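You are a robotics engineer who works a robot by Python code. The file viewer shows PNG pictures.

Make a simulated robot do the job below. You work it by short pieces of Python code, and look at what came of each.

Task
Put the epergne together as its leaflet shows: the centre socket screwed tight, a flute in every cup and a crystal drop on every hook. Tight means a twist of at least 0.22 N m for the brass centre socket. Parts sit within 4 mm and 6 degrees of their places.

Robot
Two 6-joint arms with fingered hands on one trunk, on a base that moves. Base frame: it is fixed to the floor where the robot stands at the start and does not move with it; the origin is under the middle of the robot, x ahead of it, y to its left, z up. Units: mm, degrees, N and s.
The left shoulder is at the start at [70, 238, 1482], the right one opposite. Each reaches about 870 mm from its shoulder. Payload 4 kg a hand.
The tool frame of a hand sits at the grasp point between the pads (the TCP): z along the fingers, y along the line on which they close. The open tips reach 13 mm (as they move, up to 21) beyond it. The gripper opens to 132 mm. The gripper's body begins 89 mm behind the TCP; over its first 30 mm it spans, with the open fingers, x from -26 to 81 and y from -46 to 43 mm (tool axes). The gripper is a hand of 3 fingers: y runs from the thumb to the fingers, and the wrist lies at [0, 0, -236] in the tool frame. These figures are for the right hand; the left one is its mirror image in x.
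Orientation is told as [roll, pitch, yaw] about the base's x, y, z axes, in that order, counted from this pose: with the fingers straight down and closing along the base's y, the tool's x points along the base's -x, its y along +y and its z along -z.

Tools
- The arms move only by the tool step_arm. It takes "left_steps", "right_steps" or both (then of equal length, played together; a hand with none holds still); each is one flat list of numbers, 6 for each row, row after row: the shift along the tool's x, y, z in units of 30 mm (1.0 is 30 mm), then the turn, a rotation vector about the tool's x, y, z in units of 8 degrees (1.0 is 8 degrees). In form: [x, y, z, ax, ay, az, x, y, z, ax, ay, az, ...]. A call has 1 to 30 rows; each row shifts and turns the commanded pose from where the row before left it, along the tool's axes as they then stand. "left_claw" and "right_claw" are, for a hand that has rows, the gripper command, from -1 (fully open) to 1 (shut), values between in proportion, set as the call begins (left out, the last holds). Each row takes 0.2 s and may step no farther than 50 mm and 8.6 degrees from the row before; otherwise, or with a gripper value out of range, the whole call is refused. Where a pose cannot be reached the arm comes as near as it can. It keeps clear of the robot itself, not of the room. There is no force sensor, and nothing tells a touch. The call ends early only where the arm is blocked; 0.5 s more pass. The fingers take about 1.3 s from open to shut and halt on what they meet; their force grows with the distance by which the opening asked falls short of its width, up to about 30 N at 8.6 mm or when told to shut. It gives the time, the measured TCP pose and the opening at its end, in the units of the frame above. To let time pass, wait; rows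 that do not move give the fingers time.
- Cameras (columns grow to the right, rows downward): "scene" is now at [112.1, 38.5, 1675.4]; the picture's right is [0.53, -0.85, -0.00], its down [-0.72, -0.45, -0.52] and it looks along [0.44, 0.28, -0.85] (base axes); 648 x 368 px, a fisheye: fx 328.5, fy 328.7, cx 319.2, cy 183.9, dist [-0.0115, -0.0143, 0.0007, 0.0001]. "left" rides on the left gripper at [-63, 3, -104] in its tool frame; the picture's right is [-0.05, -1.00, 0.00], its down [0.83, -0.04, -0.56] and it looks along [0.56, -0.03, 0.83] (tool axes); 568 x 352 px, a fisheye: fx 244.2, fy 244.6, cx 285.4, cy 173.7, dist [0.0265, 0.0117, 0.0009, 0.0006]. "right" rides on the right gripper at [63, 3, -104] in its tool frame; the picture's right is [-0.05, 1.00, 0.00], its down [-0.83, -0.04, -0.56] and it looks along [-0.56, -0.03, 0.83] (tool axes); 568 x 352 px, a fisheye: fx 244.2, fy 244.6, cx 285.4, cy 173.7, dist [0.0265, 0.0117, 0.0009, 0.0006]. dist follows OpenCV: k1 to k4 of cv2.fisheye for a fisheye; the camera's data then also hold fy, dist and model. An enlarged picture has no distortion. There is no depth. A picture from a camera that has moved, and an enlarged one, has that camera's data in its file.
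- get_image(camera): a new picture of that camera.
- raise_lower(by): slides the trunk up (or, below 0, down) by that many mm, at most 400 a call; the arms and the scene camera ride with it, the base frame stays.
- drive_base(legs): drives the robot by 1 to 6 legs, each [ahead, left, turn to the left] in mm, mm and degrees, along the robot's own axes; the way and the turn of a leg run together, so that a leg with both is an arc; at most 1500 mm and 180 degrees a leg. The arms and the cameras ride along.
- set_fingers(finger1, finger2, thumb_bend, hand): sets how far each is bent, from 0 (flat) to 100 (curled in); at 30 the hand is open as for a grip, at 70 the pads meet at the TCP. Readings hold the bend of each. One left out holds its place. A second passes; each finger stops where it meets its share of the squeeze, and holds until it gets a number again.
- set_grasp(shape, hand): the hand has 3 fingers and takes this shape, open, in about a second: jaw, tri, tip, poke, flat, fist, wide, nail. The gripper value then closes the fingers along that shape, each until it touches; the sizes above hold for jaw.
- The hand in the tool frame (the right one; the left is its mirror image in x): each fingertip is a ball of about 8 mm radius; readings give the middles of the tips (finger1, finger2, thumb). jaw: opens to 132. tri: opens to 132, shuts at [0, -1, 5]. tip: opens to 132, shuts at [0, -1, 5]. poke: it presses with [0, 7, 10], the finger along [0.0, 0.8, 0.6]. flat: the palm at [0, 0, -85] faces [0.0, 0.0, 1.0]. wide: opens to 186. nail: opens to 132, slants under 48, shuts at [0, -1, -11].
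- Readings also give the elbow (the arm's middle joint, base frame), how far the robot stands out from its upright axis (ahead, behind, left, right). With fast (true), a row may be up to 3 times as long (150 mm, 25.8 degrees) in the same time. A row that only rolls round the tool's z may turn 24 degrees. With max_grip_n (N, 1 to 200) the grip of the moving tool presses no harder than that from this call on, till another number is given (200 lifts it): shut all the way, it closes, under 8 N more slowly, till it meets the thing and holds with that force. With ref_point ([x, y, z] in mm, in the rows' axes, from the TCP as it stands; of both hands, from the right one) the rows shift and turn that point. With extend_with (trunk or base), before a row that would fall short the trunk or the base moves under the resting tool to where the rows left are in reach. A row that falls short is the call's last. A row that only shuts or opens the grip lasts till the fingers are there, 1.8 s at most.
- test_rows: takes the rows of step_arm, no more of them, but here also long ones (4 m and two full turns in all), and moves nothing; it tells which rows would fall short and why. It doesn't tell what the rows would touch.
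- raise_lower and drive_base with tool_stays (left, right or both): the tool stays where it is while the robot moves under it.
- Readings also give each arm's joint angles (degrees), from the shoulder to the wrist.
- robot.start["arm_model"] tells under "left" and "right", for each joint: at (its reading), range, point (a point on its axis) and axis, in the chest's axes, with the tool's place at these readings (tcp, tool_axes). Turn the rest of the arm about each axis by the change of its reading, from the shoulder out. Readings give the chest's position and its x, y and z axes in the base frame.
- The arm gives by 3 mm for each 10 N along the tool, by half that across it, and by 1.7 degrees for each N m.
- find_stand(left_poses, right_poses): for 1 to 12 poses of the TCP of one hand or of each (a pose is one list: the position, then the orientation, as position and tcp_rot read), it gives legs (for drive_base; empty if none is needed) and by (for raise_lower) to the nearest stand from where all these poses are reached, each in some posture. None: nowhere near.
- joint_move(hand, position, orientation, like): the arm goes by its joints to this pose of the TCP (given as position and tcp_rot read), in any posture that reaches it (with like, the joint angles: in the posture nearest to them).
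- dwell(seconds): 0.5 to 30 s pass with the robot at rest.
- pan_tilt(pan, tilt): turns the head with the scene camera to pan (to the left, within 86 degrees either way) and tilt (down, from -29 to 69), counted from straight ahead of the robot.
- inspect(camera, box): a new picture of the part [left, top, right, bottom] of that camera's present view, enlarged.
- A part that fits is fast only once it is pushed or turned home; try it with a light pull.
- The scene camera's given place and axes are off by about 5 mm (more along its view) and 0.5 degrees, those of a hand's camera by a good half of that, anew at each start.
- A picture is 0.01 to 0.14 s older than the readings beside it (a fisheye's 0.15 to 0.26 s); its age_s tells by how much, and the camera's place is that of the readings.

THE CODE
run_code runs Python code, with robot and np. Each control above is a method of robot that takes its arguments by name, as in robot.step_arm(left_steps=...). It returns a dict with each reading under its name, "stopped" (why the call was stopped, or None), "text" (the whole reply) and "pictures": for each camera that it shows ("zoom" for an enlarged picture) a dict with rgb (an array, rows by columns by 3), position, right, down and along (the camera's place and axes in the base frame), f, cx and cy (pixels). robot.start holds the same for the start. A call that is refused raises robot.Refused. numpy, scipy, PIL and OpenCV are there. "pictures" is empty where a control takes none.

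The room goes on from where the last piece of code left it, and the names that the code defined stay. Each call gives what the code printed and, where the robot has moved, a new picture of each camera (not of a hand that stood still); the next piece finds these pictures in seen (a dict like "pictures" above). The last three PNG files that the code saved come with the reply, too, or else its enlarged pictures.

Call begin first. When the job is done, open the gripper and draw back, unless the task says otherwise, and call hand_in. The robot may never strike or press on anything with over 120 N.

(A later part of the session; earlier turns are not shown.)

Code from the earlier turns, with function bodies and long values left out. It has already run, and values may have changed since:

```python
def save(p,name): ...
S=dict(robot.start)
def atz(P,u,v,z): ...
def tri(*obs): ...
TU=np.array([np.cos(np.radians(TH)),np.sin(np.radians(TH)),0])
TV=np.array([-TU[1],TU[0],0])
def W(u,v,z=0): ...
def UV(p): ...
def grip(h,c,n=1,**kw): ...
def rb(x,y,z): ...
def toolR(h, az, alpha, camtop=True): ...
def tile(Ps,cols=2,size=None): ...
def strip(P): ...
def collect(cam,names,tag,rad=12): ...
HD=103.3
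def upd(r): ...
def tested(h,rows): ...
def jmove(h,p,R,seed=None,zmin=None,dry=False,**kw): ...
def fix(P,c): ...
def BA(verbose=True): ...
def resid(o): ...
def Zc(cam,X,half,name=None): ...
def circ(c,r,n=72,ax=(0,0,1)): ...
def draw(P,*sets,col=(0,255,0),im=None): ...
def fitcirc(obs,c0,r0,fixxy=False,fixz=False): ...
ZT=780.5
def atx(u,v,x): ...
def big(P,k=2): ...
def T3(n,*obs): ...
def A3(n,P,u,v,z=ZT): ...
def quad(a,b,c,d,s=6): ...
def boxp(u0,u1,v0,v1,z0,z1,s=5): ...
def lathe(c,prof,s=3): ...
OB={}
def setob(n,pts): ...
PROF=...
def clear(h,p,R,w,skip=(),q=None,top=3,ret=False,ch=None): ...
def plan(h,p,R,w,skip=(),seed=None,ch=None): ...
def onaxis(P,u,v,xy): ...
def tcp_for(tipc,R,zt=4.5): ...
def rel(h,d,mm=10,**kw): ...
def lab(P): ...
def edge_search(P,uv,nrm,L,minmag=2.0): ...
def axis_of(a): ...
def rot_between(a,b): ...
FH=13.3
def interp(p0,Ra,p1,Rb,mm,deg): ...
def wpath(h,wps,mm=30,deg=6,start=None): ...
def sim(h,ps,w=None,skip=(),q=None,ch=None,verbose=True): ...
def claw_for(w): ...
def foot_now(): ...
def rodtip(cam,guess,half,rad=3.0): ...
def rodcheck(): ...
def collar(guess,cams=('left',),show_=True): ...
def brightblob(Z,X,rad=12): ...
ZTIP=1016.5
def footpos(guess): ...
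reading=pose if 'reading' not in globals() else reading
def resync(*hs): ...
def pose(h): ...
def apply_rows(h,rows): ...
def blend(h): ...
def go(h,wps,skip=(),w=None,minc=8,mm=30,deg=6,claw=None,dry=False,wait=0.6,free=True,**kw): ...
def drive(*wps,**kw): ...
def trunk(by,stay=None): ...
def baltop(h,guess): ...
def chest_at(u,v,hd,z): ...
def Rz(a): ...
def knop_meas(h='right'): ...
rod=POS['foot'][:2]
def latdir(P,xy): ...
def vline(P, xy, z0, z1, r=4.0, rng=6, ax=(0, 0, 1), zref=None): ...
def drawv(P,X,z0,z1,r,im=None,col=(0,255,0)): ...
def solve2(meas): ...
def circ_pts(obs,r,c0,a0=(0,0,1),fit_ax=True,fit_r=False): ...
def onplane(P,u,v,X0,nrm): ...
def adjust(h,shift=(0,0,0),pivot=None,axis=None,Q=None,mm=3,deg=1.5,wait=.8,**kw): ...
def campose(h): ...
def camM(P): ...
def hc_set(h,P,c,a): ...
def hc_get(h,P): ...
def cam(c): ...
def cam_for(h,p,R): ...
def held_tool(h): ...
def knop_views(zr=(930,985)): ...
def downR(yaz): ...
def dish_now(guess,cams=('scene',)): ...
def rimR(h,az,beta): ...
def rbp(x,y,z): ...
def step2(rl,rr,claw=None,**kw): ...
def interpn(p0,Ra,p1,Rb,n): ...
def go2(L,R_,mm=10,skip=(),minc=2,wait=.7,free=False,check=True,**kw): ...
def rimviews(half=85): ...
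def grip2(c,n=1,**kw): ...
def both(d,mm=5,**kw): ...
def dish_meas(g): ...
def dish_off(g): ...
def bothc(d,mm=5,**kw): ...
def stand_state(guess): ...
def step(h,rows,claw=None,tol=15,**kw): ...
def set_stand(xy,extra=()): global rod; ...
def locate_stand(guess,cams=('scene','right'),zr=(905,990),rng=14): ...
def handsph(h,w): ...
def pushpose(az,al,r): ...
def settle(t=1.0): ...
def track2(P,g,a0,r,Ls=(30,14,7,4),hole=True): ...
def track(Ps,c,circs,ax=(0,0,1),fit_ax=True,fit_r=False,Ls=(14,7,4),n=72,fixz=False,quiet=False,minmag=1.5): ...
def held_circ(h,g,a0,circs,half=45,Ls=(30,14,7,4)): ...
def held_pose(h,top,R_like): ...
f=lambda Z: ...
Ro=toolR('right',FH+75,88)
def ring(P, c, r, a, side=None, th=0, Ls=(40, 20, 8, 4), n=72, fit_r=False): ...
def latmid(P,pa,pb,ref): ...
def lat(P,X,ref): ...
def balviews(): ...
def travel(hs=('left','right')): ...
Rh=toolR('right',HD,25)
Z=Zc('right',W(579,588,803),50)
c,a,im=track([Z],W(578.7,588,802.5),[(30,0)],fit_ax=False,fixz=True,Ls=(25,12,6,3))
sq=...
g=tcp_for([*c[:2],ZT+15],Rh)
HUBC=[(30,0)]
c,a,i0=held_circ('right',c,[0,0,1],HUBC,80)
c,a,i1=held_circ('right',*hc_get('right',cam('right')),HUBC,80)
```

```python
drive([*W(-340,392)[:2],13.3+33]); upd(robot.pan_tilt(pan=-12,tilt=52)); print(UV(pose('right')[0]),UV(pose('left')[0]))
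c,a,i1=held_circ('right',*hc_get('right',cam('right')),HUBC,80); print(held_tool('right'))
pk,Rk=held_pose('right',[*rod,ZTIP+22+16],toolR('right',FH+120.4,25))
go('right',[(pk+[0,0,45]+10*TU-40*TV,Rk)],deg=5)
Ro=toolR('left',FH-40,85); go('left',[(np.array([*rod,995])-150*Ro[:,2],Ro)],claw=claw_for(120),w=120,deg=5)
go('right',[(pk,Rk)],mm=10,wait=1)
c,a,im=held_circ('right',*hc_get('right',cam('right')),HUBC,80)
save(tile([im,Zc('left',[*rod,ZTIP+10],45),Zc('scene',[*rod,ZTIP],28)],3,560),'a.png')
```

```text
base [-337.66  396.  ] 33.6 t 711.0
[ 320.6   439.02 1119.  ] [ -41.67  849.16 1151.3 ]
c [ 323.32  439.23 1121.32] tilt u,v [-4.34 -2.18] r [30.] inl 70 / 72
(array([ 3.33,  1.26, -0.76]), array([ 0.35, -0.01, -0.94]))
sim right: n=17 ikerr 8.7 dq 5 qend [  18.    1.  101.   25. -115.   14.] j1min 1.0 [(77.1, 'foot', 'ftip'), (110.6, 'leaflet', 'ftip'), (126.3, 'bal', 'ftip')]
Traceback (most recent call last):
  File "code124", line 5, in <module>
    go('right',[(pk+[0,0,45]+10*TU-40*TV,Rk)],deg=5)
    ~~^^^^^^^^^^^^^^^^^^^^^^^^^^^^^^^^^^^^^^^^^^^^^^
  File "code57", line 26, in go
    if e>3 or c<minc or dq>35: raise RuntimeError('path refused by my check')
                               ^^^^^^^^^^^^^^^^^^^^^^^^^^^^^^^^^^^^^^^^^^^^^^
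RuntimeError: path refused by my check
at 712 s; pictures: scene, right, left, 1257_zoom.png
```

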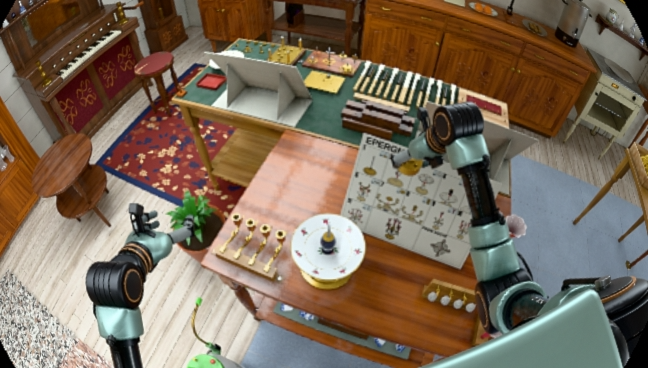

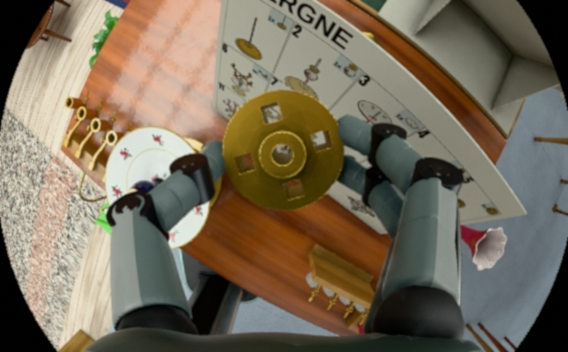

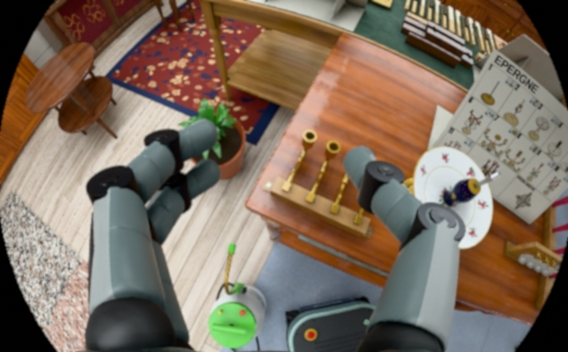

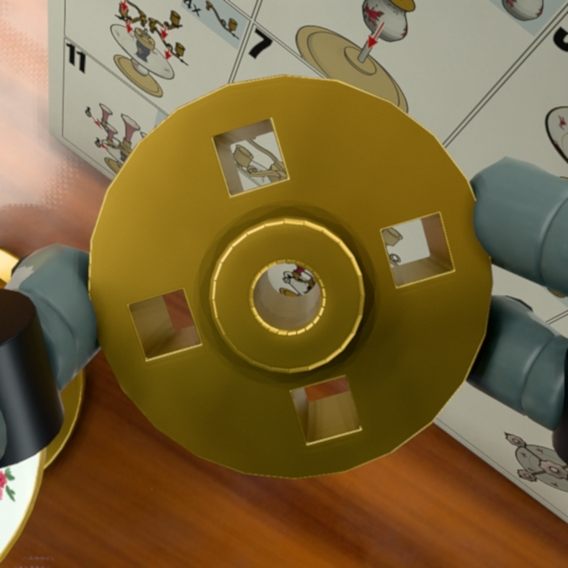

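```python
import inspect as _i
save(cam('scene'),'a.png'); save(tile([cam('left'),cam('right')]),'b.png')
for az in (30.4,120.4):
  for dz in (0,15,30):
    pk,Rk=held_pose('right',[*rod,ZTIP+22+16],toolR('right',FH+az,25))
    print(az,dz,end=' '); plan('right',pk+[0,0,dz],Rk,53)
```

```text
30.4 0 ik 17.4 [  5.72 -23.     0.   105.63 -20.1  -91.14  87.03] [(32.5, 'foot', 'ftip'), (77.3, 'bal', 'ftip'), (139.0, 'dish', 'ftip')]
30.4 15 ik 20.0 [  6.87 -23.     0.   107.21 -19.85 -93.99  86.55] [(43.3, 'foot', 'ftip'), (91.9, 'bal', 'ftip'), (152.7, 'dish', 'ftip')]
30.4 30 ik 22.3 [  8.13 -23.     0.   108.68 -19.67 -96.84  86.14] [(55.8, 'foot', 'ftip'), (106.6, 'bal', 'ftip'), (166.5, 'dish', 'ftip')]
120.4 0 ik 0.0 [  18.75   -6.38    0.     92.37   14.99 -109.29   10.37] [(32.5, 'foot', 'ftip'), (77.3, 'bal', 'ftip'), (139.0, 'dish', 'ftip')]
120.4 15 ik 0.0 [  19.54   -6.56    0.     94.06   15.07 -111.66   11.14] [(43.3, 'foot', 'ftip'), (91.9, 'bal', 'ftip'), (152.7, 'dish', 'ftip')]
120.4 30 ik 0.0 [  20.44   -6.74    0.     95.61   15.19 -114.     11.92] [(55.8, 'foot', 'ftip'), (106.6, 'bal', 'ftip'), (166.5, 'dish', 'ftip')]
at 712 s; pictures: a.png, b.png
```

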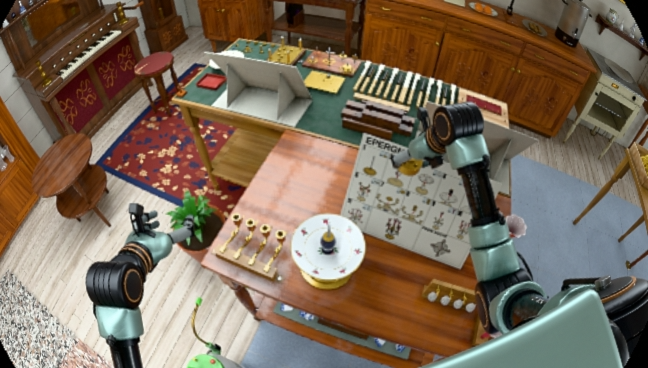

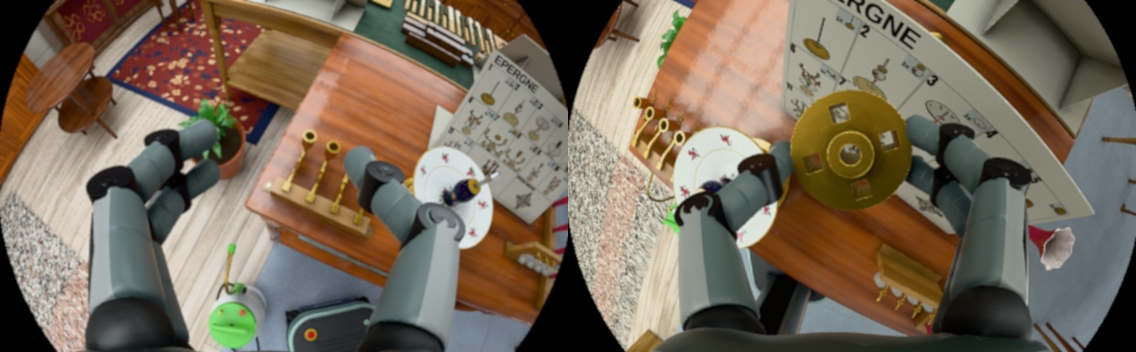

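```python
pk,Rk=held_pose('right',[*rod,ZTIP+22+16],toolR('right',FH+120.4,25))
go('right',[(pk+[0,0,22]+25*TU-50*TV,Rk),(pk+[0,0,5],Rk,10)],mm=20,deg=4)
Ro=toolR('left',FH-40,85); po=np.array([*rod,1010])-150*Ro[:,2]
plan('left',po,Ro,64)
go('left',[(po,Ro)],dry=True)
```

```text
sim right: n=28 ikerr 0.0 dq 4 qend [  19.   -6.   93.   15. -110.   11.] j1min -6.0 [(35.5, 'foot', 'ftip'), (82.0, 'bal', 'ftip'), (108.1, 'leaflet', 'ftip')]
right at [ 150.91  572.33 1055.9 ] err [ 0.2 -0.  -1.7] 0.4 w 52.1
ik 0.0 [  0.88   2.06   0.    72.67  91.81 -73.34 -15.72] [(104.4, 'dish', 'ftip'), (137.3, 'bal', 'ftip'), (137.4, 'foot', 'ftip')]
sim left: n=12 ikerr 0.0 dq 11 qend [  1.   2.  73.  92. -73. -16.] j1min 2.0 [(104.4, 'dish', 'ftip'), (137.4, 'bal', 'ftip'), (137.4, 'foot', 'ftip')]
at 719 s; pictures: scene, right
```

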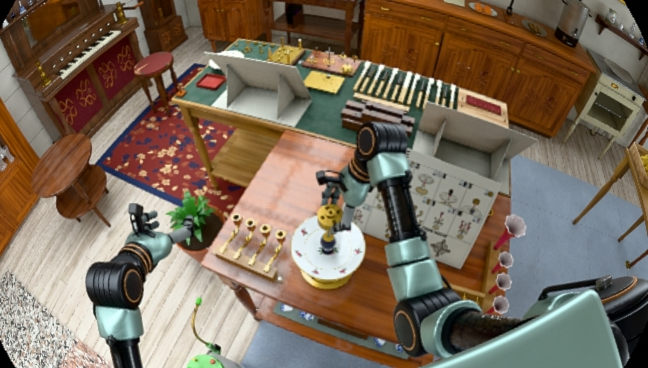

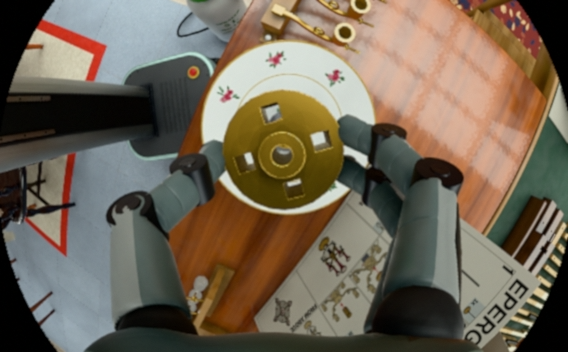

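```python
go('left',[(po,Ro)],deg=5)
settle(1)
X=np.array([*rod,1035.])
Zs=[Zc('scene',X,30),Zc('left',X,60),Zc('right',[*rod,1060],70)]
print([z['position'] for z in Zs])
save(Zs[0],'a.png');save(Zs[1],'b.png');save(Zs[2],'c.png')
```

```text
sim left: n=14 ikerr 0.0 dq 10 qend [  1.   2.  73.  92. -73. -16.] j1min 2.0 [(104.4, 'dish', 'ftip'), (137.4, 'bal', 'ftip'), (137.4, 'foot', 'ftip')]
left at [  35.61  673.57 1024.6 ] err [-0.8  1.9  1.5] 0.3 w 64.2
[array([  97.14,  277.74, 1683.76]), array([ 214.44,  592.43, 1094.31]), array([ 427.22,  497.26, 1175.62])]
at 725 s; pictures: scene, left, a.png, b.png, c.png
```

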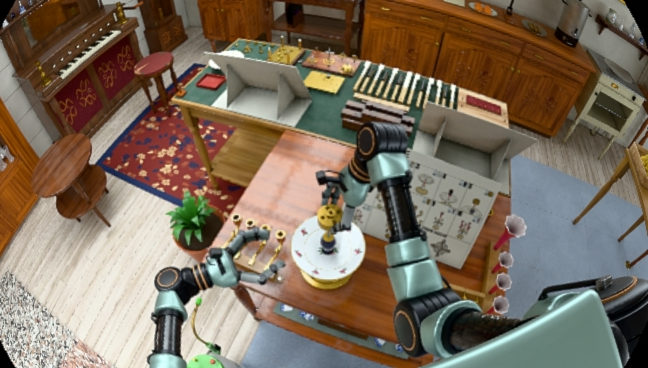

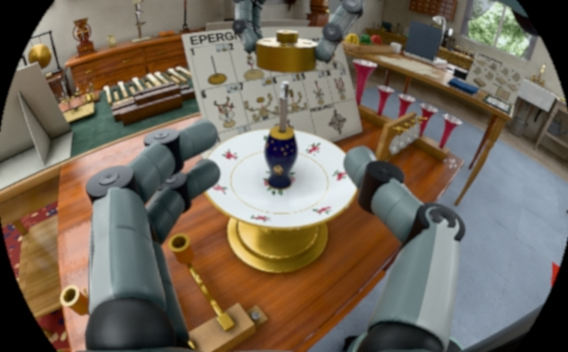

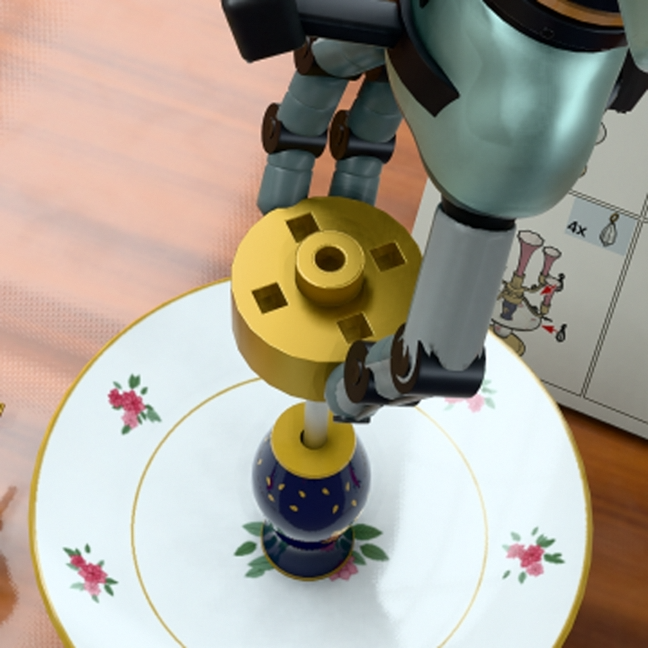

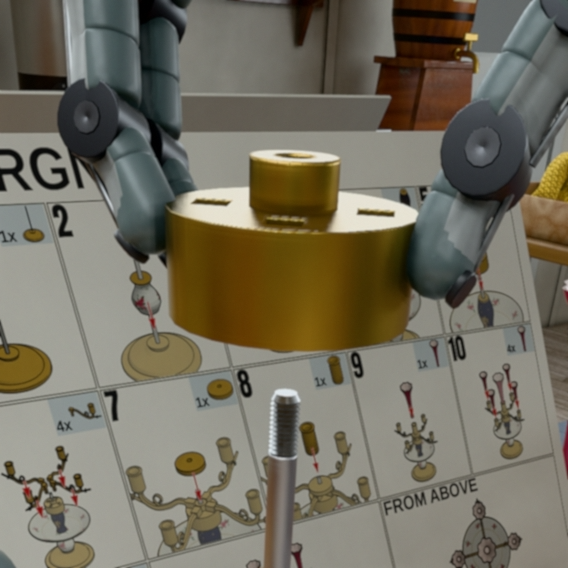

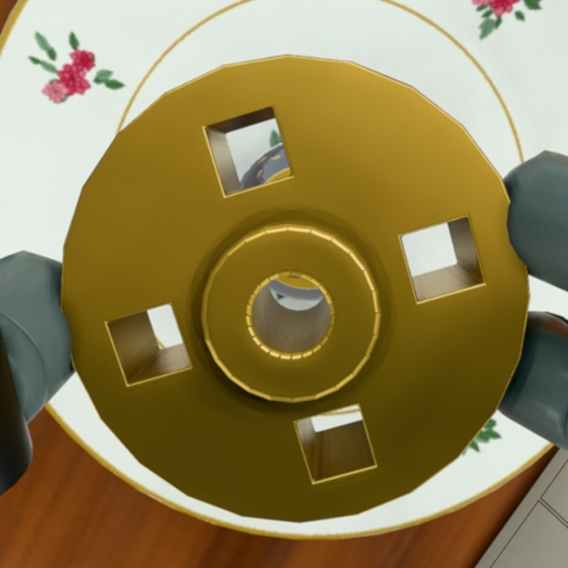

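```python
p,R=pose('right'); c,a=held_tool('right'); c0=p+R@c
print(UV(c0))
c1,a1,ims=track(Zs,c0,[(30,0)],(0,0,1),Ls=(20,12,7,4))
c1,a1,ims=track(Zs,c1,[(30,0),(10.5,10)],a1,Ls=(7,4))
for i in range(3): track([Zs[i]],c1,[(30,0),(10.5,10)],a1,Ls=(12,7,4))
save(tile(ims,3,500),'a.png')
for Z in Zs[:2]:
    x=vline(Z,rod,965,998); print(UV(x))
```

```text
[ 150.48  575.49 1058.62]
c [ 152.13  574.76 1058.69] tilt u,v [ 1.81 -1.17] r [30.] inl 153 / 190
c [ 151.96  574.8  1058.91] tilt u,v [ 1.42 -0.93] r [30.  10.5] inl 282 / 398
c [ 154.68  575.63 1054.84] tilt u,v [0.49 0.4 ] r [30.  10.5] inl 124 / 133
c [ 138.99  588.94 1061.03] tilt u,v [ 3.47 -1.85] r [30.  10.5] inl 73 / 115
c [ 151.91  574.8  1058.37] tilt u,v [ 0.21 -0.41] r [30.  10.5] inl 138 / 142
[150.26 575.89   0.  ]
[149.57 574.56   0.  ]
at 725 s; pictures: a.png
```

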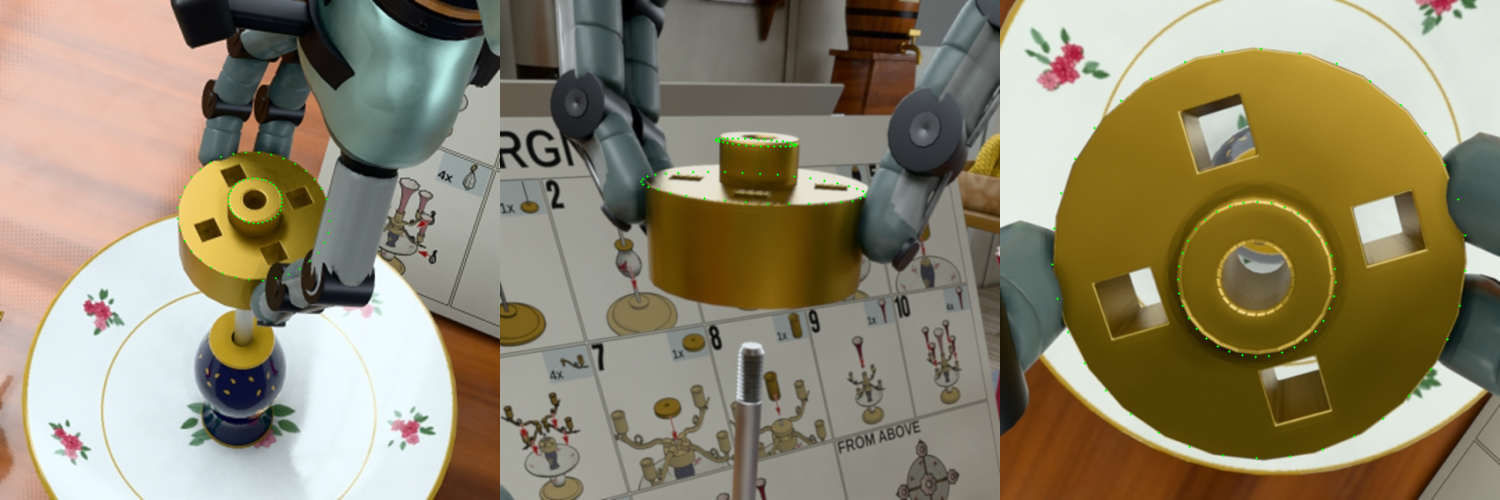

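```python
rel('right',[0,0,-15.5]+(-0.8)*TU+0.3*TV); settle(1)
def hub_off(zr=(968,996)):
    p,R=pose('right'); c,a=held_tool('right'); c0=p+R@c
    Zs=[Zc('scene',c0-[0,0,20],30),Zc('left',c0-[0,0,25],60),Zc('right',c0,70)]
    m=[];ims=[]
    c,a,im=track([Zs[0]],c0,[(30,0),(10.5,10)],(0,0,1),Ls=(14,7,4),fit_ax=False,fixz=True); x=vline(Zs[0],rod,*zr); n=latdir(Zs[0],rod); m.append((n,(c-x)@n)); ims.append(drawv(dict(Zs[0],rgb=im[0]),x,*zr,4))
    x=vline(Zs[1],rod,*zr); xh=vline(Zs[1],rod,c0[2]-20,c0[2]-12,r=30); xb=vline(Zs[1],rod,c0[2]+1,c0[2]+8,r=10.5); n=latdir(Zs[1],rod); print('left',(xh-x)@n,(xb-x)@n); m.append((n,(xh-x)@n))
    ims.append(drawv(dict(Zs[1],rgb=drawv(Zs[1],xh,c0[2]-20,c0[2]-12,30)),x,*zr,4)); ims.append(Zs[2]['rgb'])
    print([np.degrees(np.arctan2(n@TV,n@TU)).round() for n,_ in m])
    o=solve2(m); save(tile(ims,3,560),'a.png'); return o,Zs
o,Zs=hub_off((968,990))
```

```text
c [ 151.    575.83 1043.12] tilt u,v [0. 0.] r [30.  10.5] inl 121 / 132
left -0.2500000000000181 -0.7999999999999876
[np.float64(-72.0), np.float64(-130.0)]
lateral [-4.17 -0.25] res [ 0. -0.] -> du,dv -3.47 3.27
at 727 s; pictures: scene, right, a.png
```

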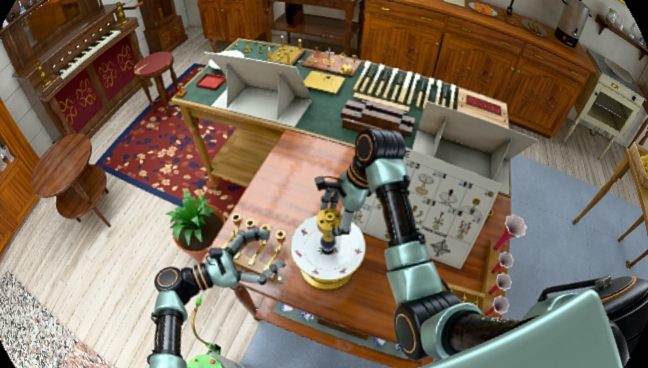

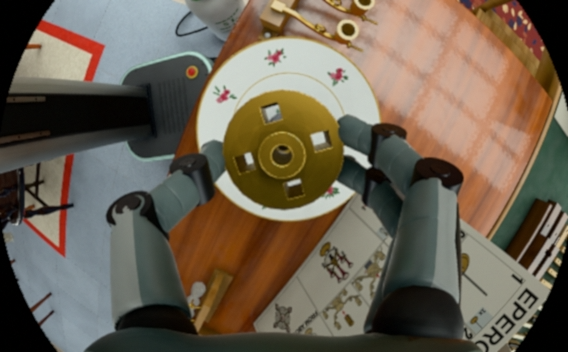

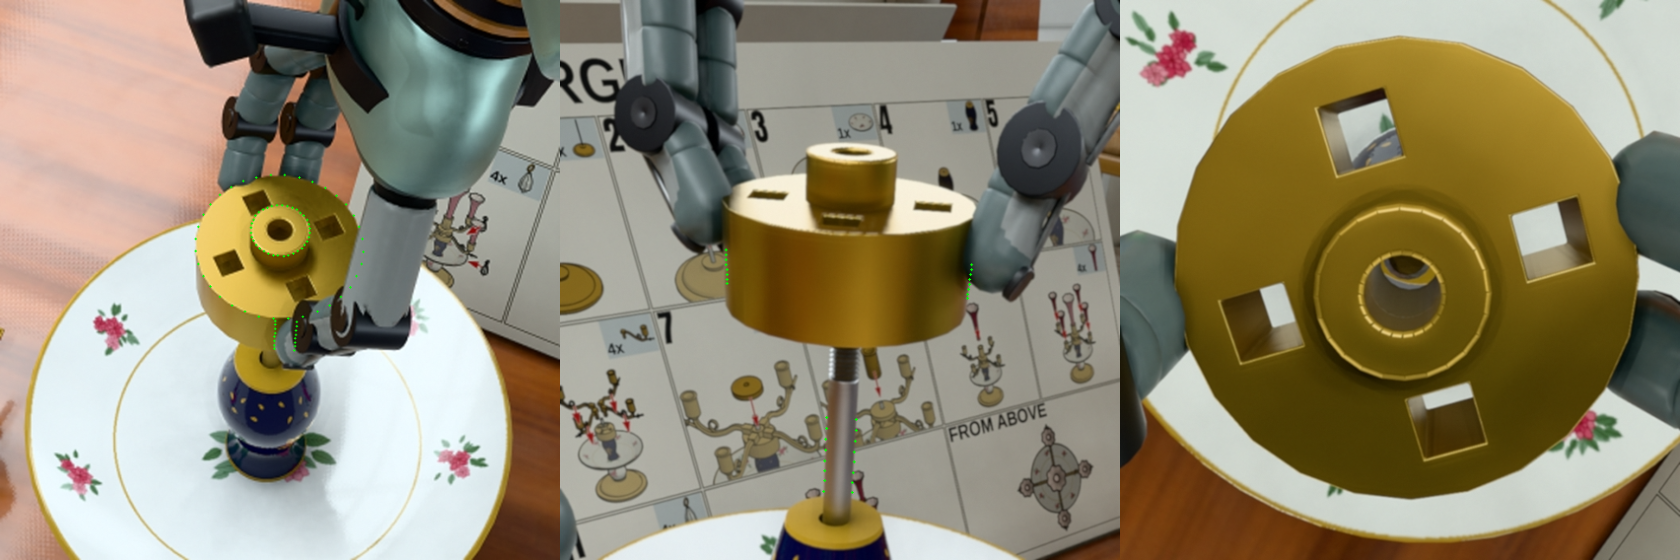

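```python
def hubchk():
    p,R=pose('right'); c,a=held_tool('right'); g=p+R@c
    Z=Zc('right',g,70); c1,a1,im=track([Z],hc_get('right',Z)[0],[(30,0),(10.5,10)],hc_get('right',Z)[1],Ls=(14,7,4),quiet=True)
    print('in-hand shift',(c1-hc_get('right',Z)[0]).round(2),'tilt',np.degrees([a1@TU,a1@TV]).round(1),'top',UV(c1),'err',(reading('right')[0]-p).round(1)); return Z
Z0=hubchk()
rel('right',[0,0,-12]-0.3*TU,mm=2); settle(.8)
Z1=hubchk(); Zl=Zc('left',[*rod,1005],60)
save(tile([Z0,Z1,Zl],3,500),'a.png')
```

```text
in-hand shift [-0.05  0.14 -0.19] tilt [ 0.2 -0.6] top [ 149.58  576.43 1043.02] err [-0.7  0.8  0.3]
in-hand shift [-0.05  0.13 -0.23] tilt [ 0.3 -0.7] top [ 150.55  575.78 1029.89] err [ 0.1 -0.  -0.5]
at 729 s; pictures: scene, right, a.png
```

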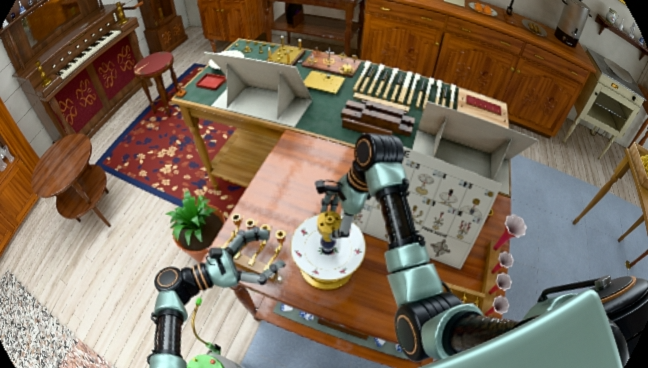

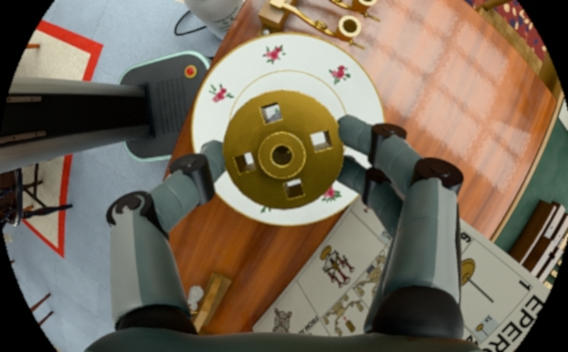

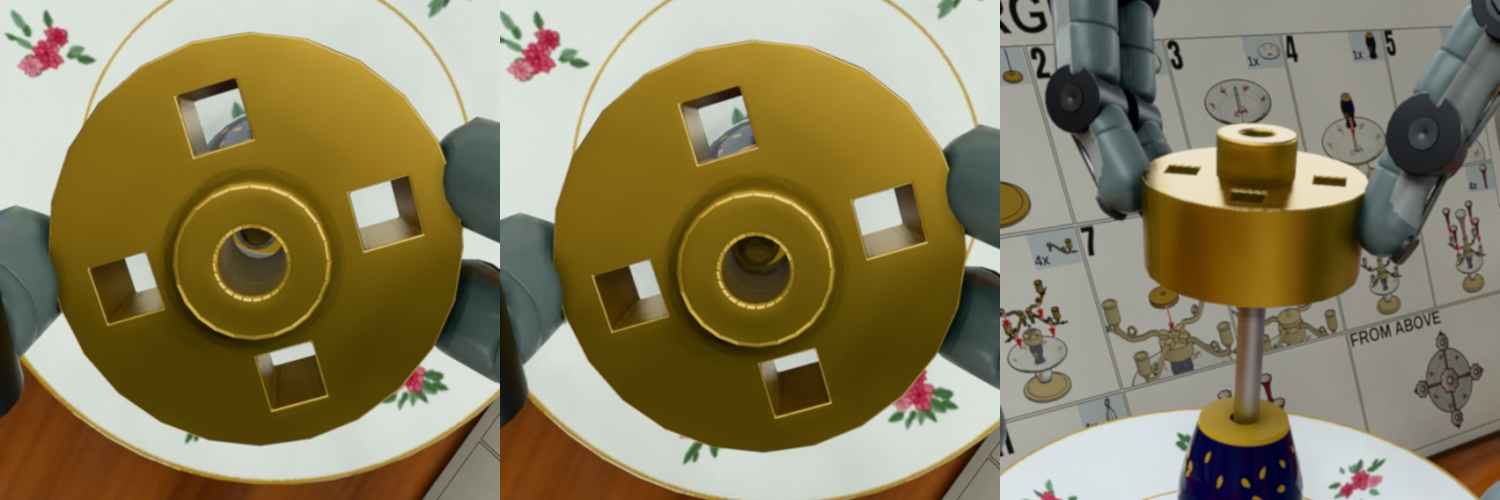

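```python
rel('right',[0,0,-18],mm=2.5); settle(.6); Z0=hubchk()
rel('right',[0,0,-26],mm=3); settle(.8); Z1=hubchk(); Zl=Zc('left',[*rod,975],60)
save(tile([Z0,Z1,Zl],3,500),'a.png')
```

```text
in-hand shift [-0.29  0.07 -0.41] tilt [ 0.5 -1.2] top [ 151.19  574.43 1010.72] err [ 1.   0.1 -1.1]
in-hand shift [-0.5   0.05  7.64] tilt [ 1.7 -2.2] top [151.16 576.28 993.75] err [ 2.3  0.2 -0.9]
at 735 s; pictures: scene, right, a.png
```

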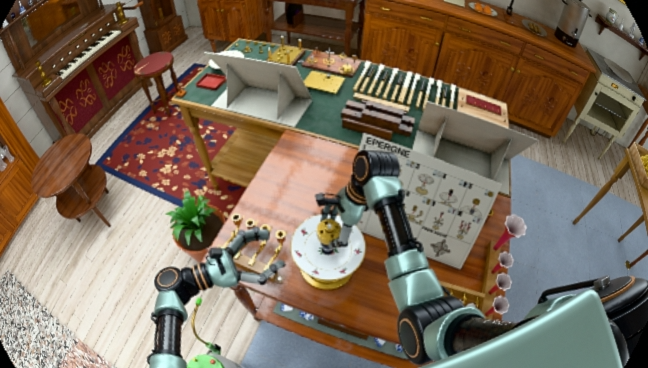

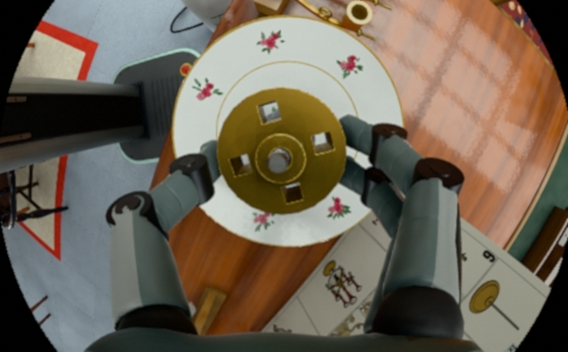

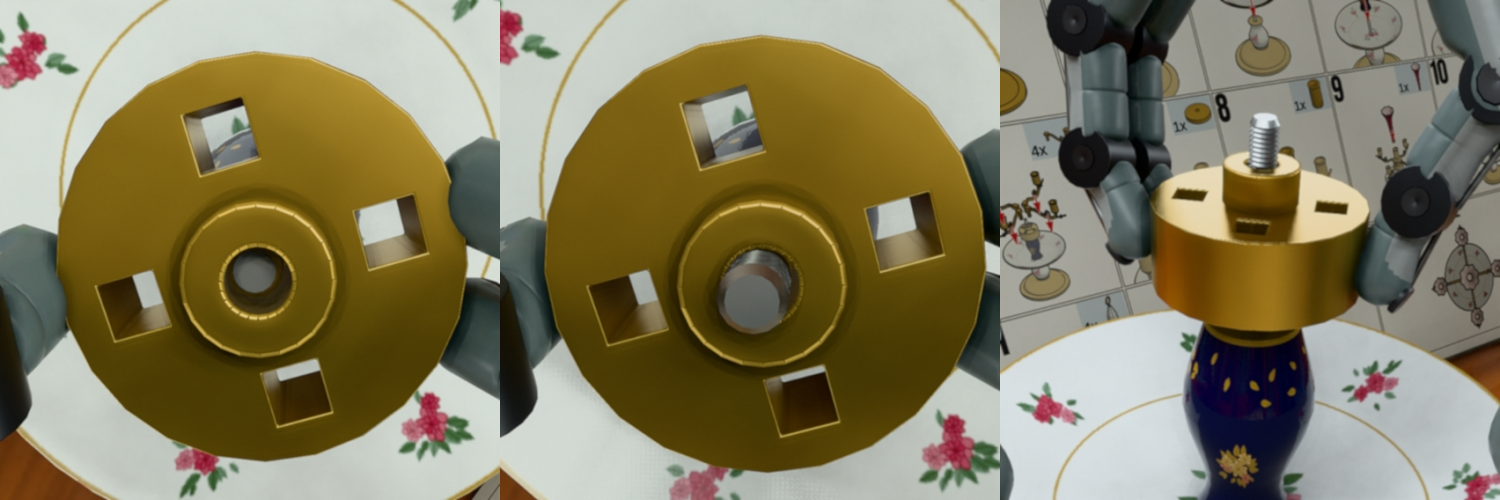

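```python
Z=Zc('right',[*rod,993],70); c1,a1,im=track([Z],np.array([*rod,993.5]),[(30,0),(10.5,10)],(0,0,1),Ls=(14,7,4)); hc_set('right',Z,c1,a1)
adjust('right',shift=[0,0,1],pivot=c1-[0,0,6],axis=a1,deg=.7,mm=1)
Z0=hubchk()
```

```text
c [151.16 576.28 993.78] tilt u,v [ 1.71 -2.16] r [30.  10.5] inl 142 / 144
in-hand shift [ 0.06 -0.11 -0.13] tilt [ 0.3 -0.5] top [149.05 577.53 994.91] err [-0.5 -0.1 -0.1]
at 737 s; pictures: scene, 1307_zoom.png, 1311_zoom.png
```

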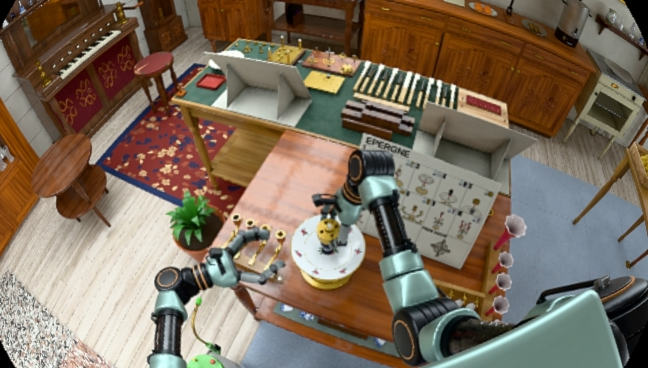

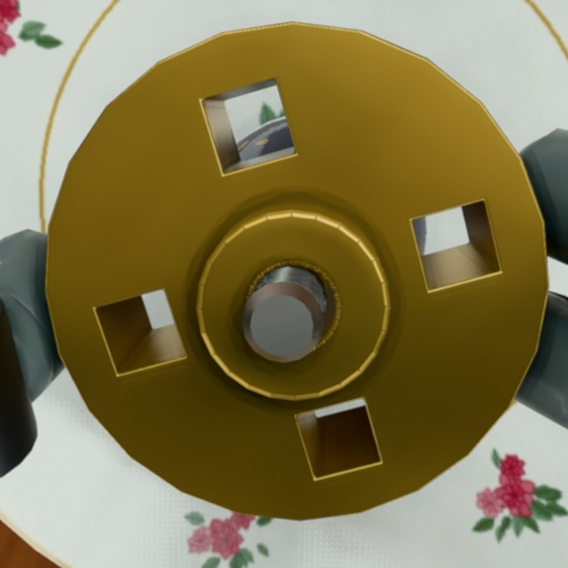

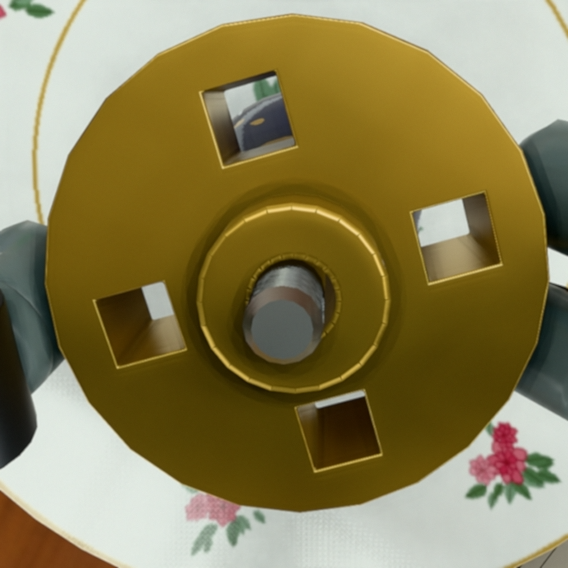

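```python
R=pose('right')[1]
rel('right',-0.7*R[:,1]); rel('right',[0,0,-7],mm=1.5); settle(.7); Z0=hubchk()
Zl=Zc('left',[*rod,975],60)
save(tile([Z0,Zl],2,560),'a.png')
```

```text
in-hand shift [ 0.44  0.14 -0.05] tilt [ 0.6 -0.6] top [148.54 575.84 987.31] err [ 0.7 -0.2 -0.7]
at 740 s; pictures: scene, right, a.png
```

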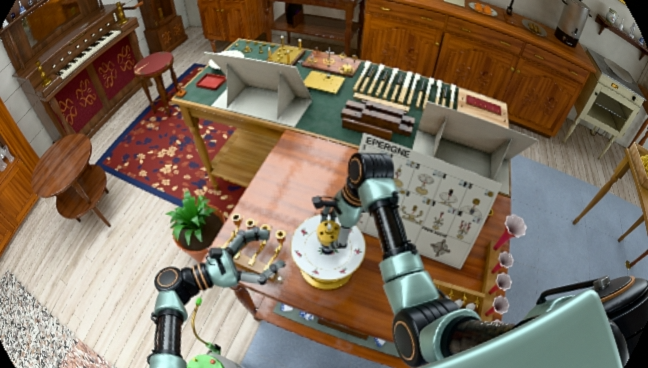

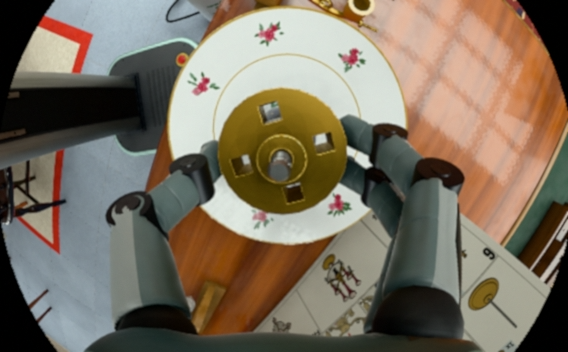

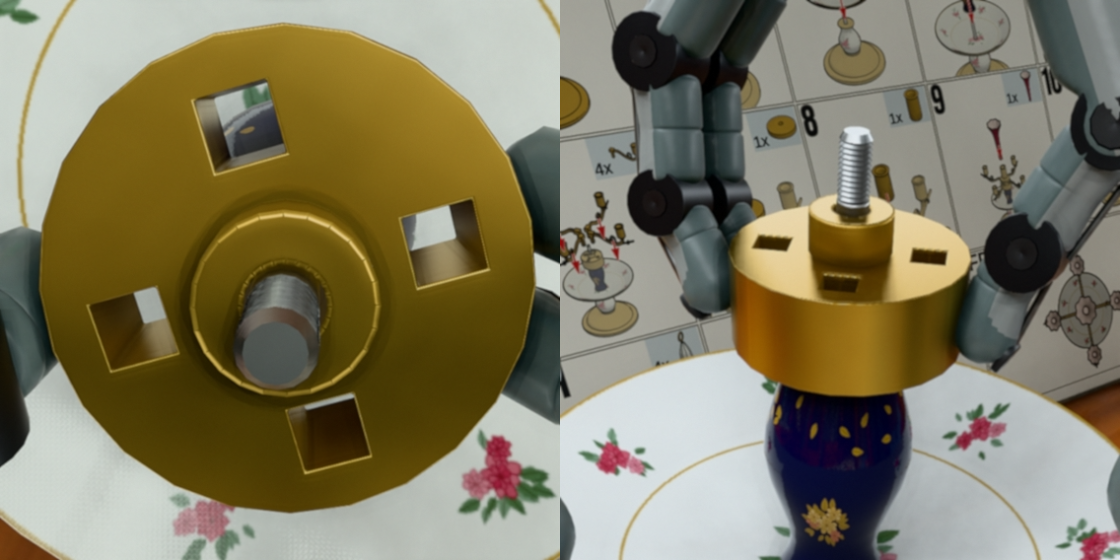

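```python
rel('right',[0,0,-5.5],mm=1.2); settle(.7); Z0=hubchk()
grip('right',claw_for(60),n=3); grip('right',claw_for(85),n=2); settle(.6)
Z1=Zc('right',[*rod,982],70); c1,a1,im=track([Z1],np.array([*rod,982.5]),[(30,0),(10.5,10)],(0,0,1),Ls=(20,14,7,4))
Zl=Zc('left',[*rod,975],60); c2,a2,im2=track([Zl,Z1],c1,[(30,0),(10.5,10)],(0,0,1),Ls=(14,7,4),fit_ax=False)
save(tile([Z0,im[0],im2[0]],3,500),'a.png')
```

```text
in-hand shift [ 0.49  0.08 -0.06] tilt [ 0.8 -0.8] top [150.11 576.01 982.73] err [ 1.4 -1.6 -0.1]
right width 59.5 bend [52.0, 52.0, 52.0] tips [[11.7, 38.2, 6.2], [-12.2, 37.8, 5.3], [-0.3, -39.1, 4.5]]
right width 82.9 bend [45.0, 44.0, 45.0] tips [[11.9, 50.3, 6.4], [-11.7, 49.7, 5.1], [-0.2, -52.8, 4.0]]
c [150.11 575.47 982.27] tilt u,v [ 0.21 -1.38] r [30.  10.5] inl 133 / 144
c [149.79 574.95 984.06] tilt u,v [ 0. -0.] r [30.  10.5] inl 141 / 242
at 745 s; pictures: scene, right, a.png
```

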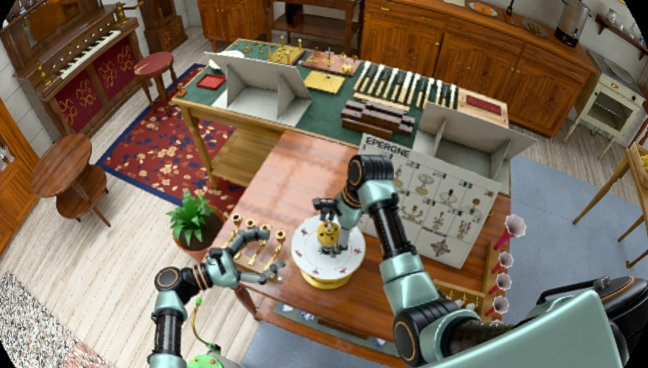

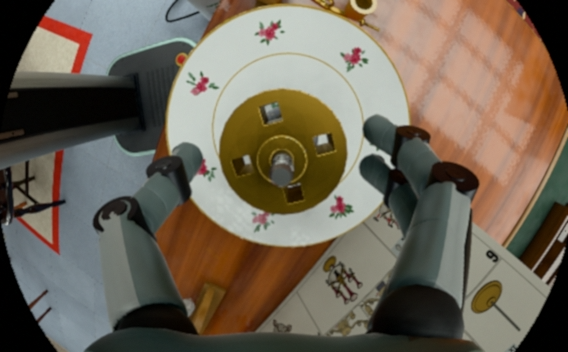

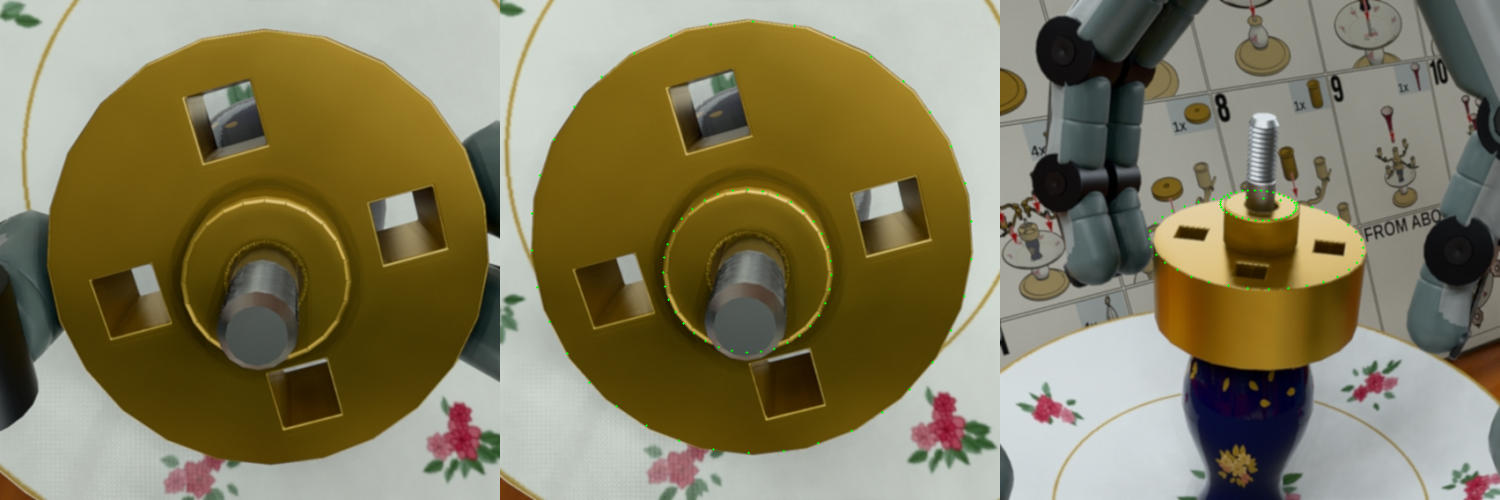

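```python
HUBZ=982.5
PROF['hub']=PROF.get('hub',[(0,0),(30,0),(30,22),(10.5,22),(10.5,32),(0,32)])
print(PROF['hub'])
setob('hub',lathe(np.array([*rod,960.5]),PROF['hub']))
p,R=pose('right')
go('right',[(p+[0,0,60],None,15),(p+[0,0,90]-130*TV+20*TU,toolR('right',FH+90,40))],skip=['hub'],minc=5)
Ro=toolR('left',FH-10,60); tgt=W(110,850,830); 
plan('left',tgt-110*Ro[:,2]+[0,0,20],Ro,64)
Ro=toolR('left',FH+30,50); 
plan('left',tgt-110*Ro[:,2]+[0,0,20],Ro,64)
save(Zc('scene',W(110,800,830),45),'a.png')
```

```text
[(0, 0), (30, 0), (30, 22), (10.5, 22), (10.5, 32), (0, 32)]
sim right: n=11 ikerr 0.0 dq 10 qend [ -9.  34. 113.  62. -71.  44.] j1min -8.0 [(31.2, 'bal', 'ftip'), (31.9, 'foot', 'fmid'), (77.0, 'dish', 'ftip')]
right at [ 170.94  439.26 1064.3 ] err [ 2.4 -2.5  0.4] 0.1 w 83.0
ik 0.0 [  6.03  12.14   0.    60.43  82.96 -44.93  -3.22] [(54.4, 'armrack', 'ftip'), (63.4, 'arm3', 'ftip'), (67.0, 'arm2', 'ttip')]
ik 0.0 [ -7.24 -12.95   0.    85.02  -9.29 -27.98  85.17] [(72.2, 'armrack', 'ftip'), (72.5, 'arm1', 'ttip'), (73.8, 'arm2', 'ftip')]
at 748 s; pictures: scene, right, a.png
```

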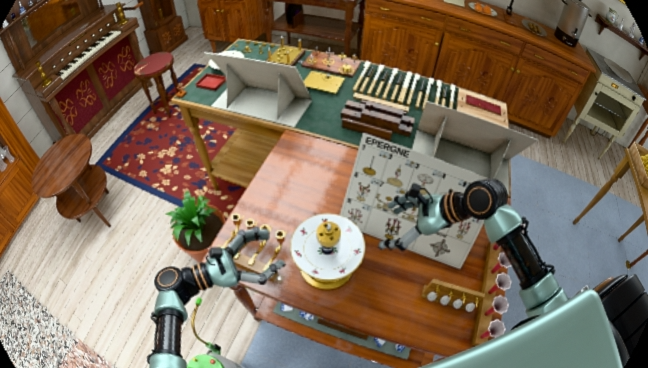

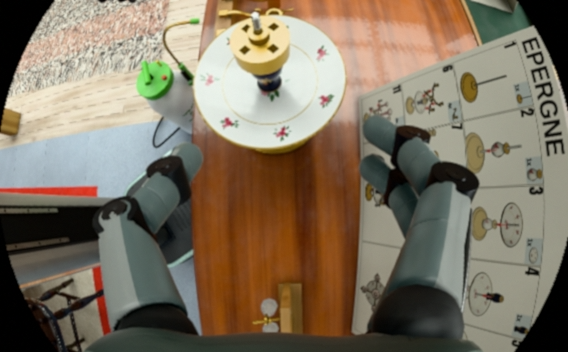

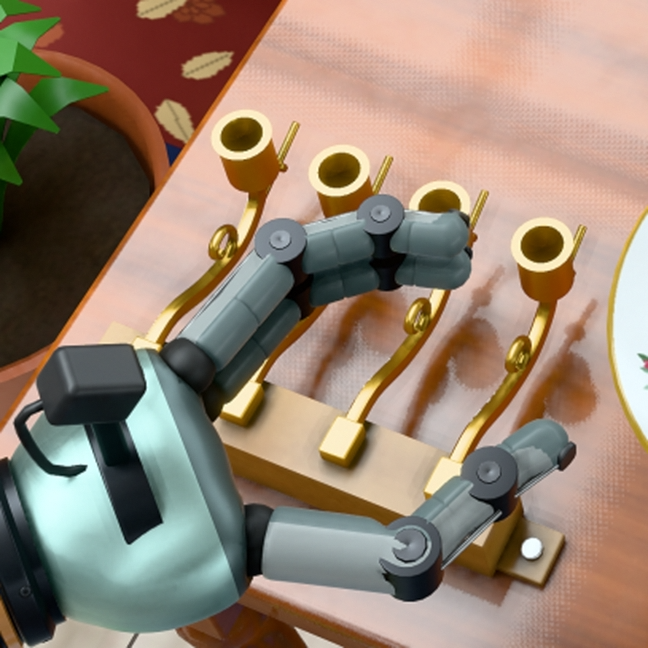

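```python
Ro=toolR('left',FH-10,60); 
go('left',[(W(10,800,990),toolR('left',FH-20,70)),(tgt-110*Ro[:,2]+[0,0,20],Ro)],deg=5); grip('left',claw_for(130)); settle(.7)
A1=Zc('left',W(110,830,830),110); save(A1,'a.png')
Ro=toolR('left',FH-60,70); tg=W(120,880,830)
plan('left',tg-90*Ro[:,2],Ro,130)
Ro=toolR('left',FH-80,70)
plan('left',tg-90*Ro[:,2],Ro,130)
A0=Zc('scene',W(110,760,830),30); save(A0,'b.png')
```

```text
sim left: n=9 ikerr 0.0 dq 6 qend [  6.  12.  60.  83. -45.  -3.] j1min 2.0 [(54.4, 'armrack', 'ftip'), (63.4, 'arm3', 'ftip'), (67.0, 'arm2', 'ttip')]
left at [ 16.18 866.52 902.1 ] err [-0.  -0.  -2.9] 0.5 w 64.2
left width 128.8 bend [31.0, 31.0, 31.0] tips [[-11.6, 73.4, 4.8], [12.3, 73.1, 5.3], [-0.1, -74.1, 4.2]]
ik 139.9 [ 42.24  14.6    0.    10.75  72.55 -70.37 -39.94] [(27.9, 'armrack', 'ttip'), (51.6, 'arm3', 'ttip'), (70.4, 'table', 'ttip')]
ik 189.6 [ 47.03  12.68   0.    10.75  58.66 -75.47 -44.76] [(37.9, 'armrack', 'ttip'), (70.0, 'table', 'ftip'), (71.0, 'arm3', 'ftip')]
at 753 s; pictures: scene, left, a.png, b.png
```

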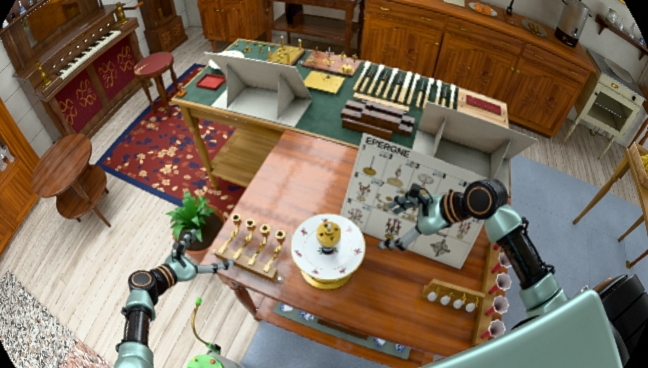

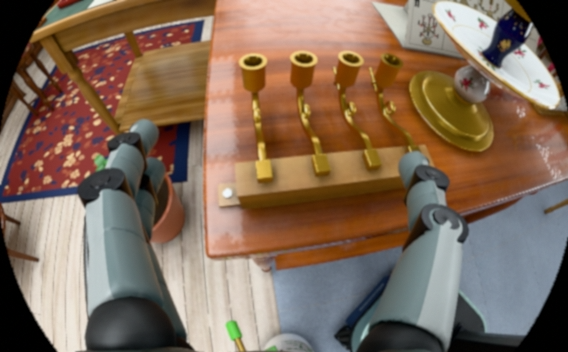

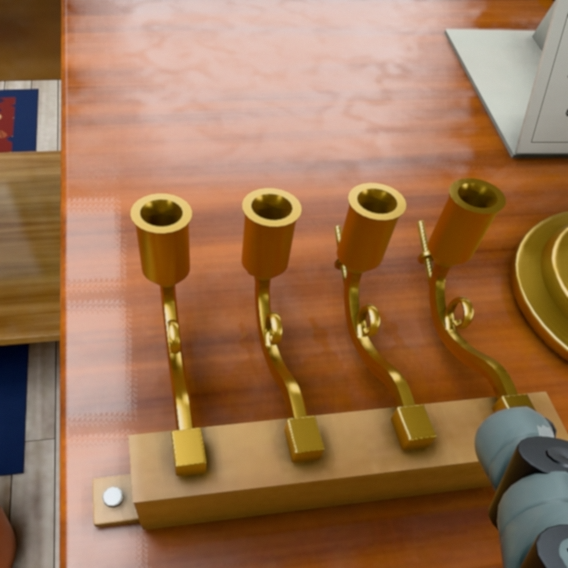

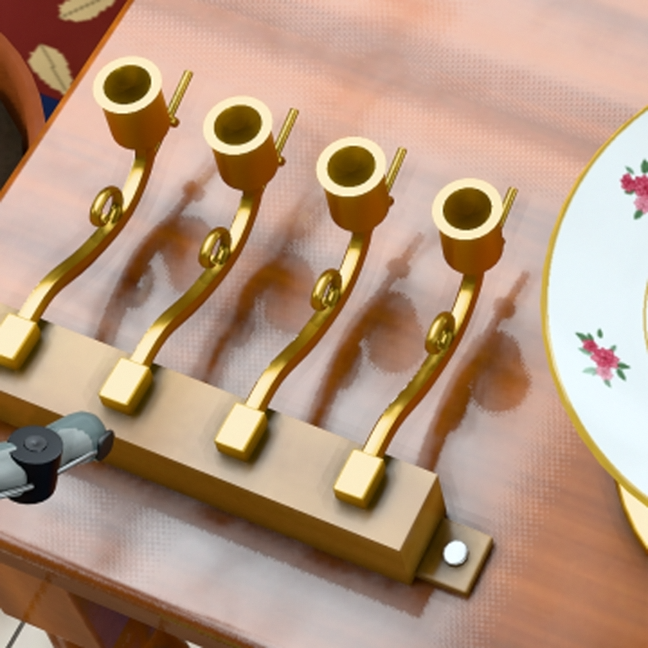

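```python
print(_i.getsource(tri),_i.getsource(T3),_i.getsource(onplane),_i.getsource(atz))
cups=[((161,211),(128,85)),((272,206),(238,125)),((377,201),(351,166)),((477,196),(467,207))]
CUP=[]
for a,b in cups:
    g=atz(A1,*a,858.5)
    c,_,im=track([A1,A0],g,[(14,0)],fit_ax=False,fit_r=True,Ls=(8,5,3)); CUP.append(c)
CUP=CUP[::-1]
for a,b in [((286,420),(114,357)),((316,418),(150,369)),((323,449),(134,402)),((293,451),(100,390)),((393,407),(229,402)),((425,405),(266,413)),((438,435),(251,447)),((404,438),(214,436))]:
    print(T3((A1,*a),(A0,*b)) if False else '',end='')
```

```text
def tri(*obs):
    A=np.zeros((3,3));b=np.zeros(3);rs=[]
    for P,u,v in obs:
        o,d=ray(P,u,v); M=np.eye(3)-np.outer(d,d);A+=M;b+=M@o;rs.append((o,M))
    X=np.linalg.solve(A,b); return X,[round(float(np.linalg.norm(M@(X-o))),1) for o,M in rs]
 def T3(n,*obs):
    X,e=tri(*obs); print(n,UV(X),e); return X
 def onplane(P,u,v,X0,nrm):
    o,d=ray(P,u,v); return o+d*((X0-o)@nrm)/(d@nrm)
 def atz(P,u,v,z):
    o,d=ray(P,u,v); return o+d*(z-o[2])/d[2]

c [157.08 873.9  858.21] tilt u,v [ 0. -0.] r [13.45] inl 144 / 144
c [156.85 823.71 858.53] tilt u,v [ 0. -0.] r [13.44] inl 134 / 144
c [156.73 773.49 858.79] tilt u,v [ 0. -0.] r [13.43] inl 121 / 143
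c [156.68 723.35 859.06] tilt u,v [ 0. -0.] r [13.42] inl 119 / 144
at 753 s; pictures: none, as the robot has not moved
```

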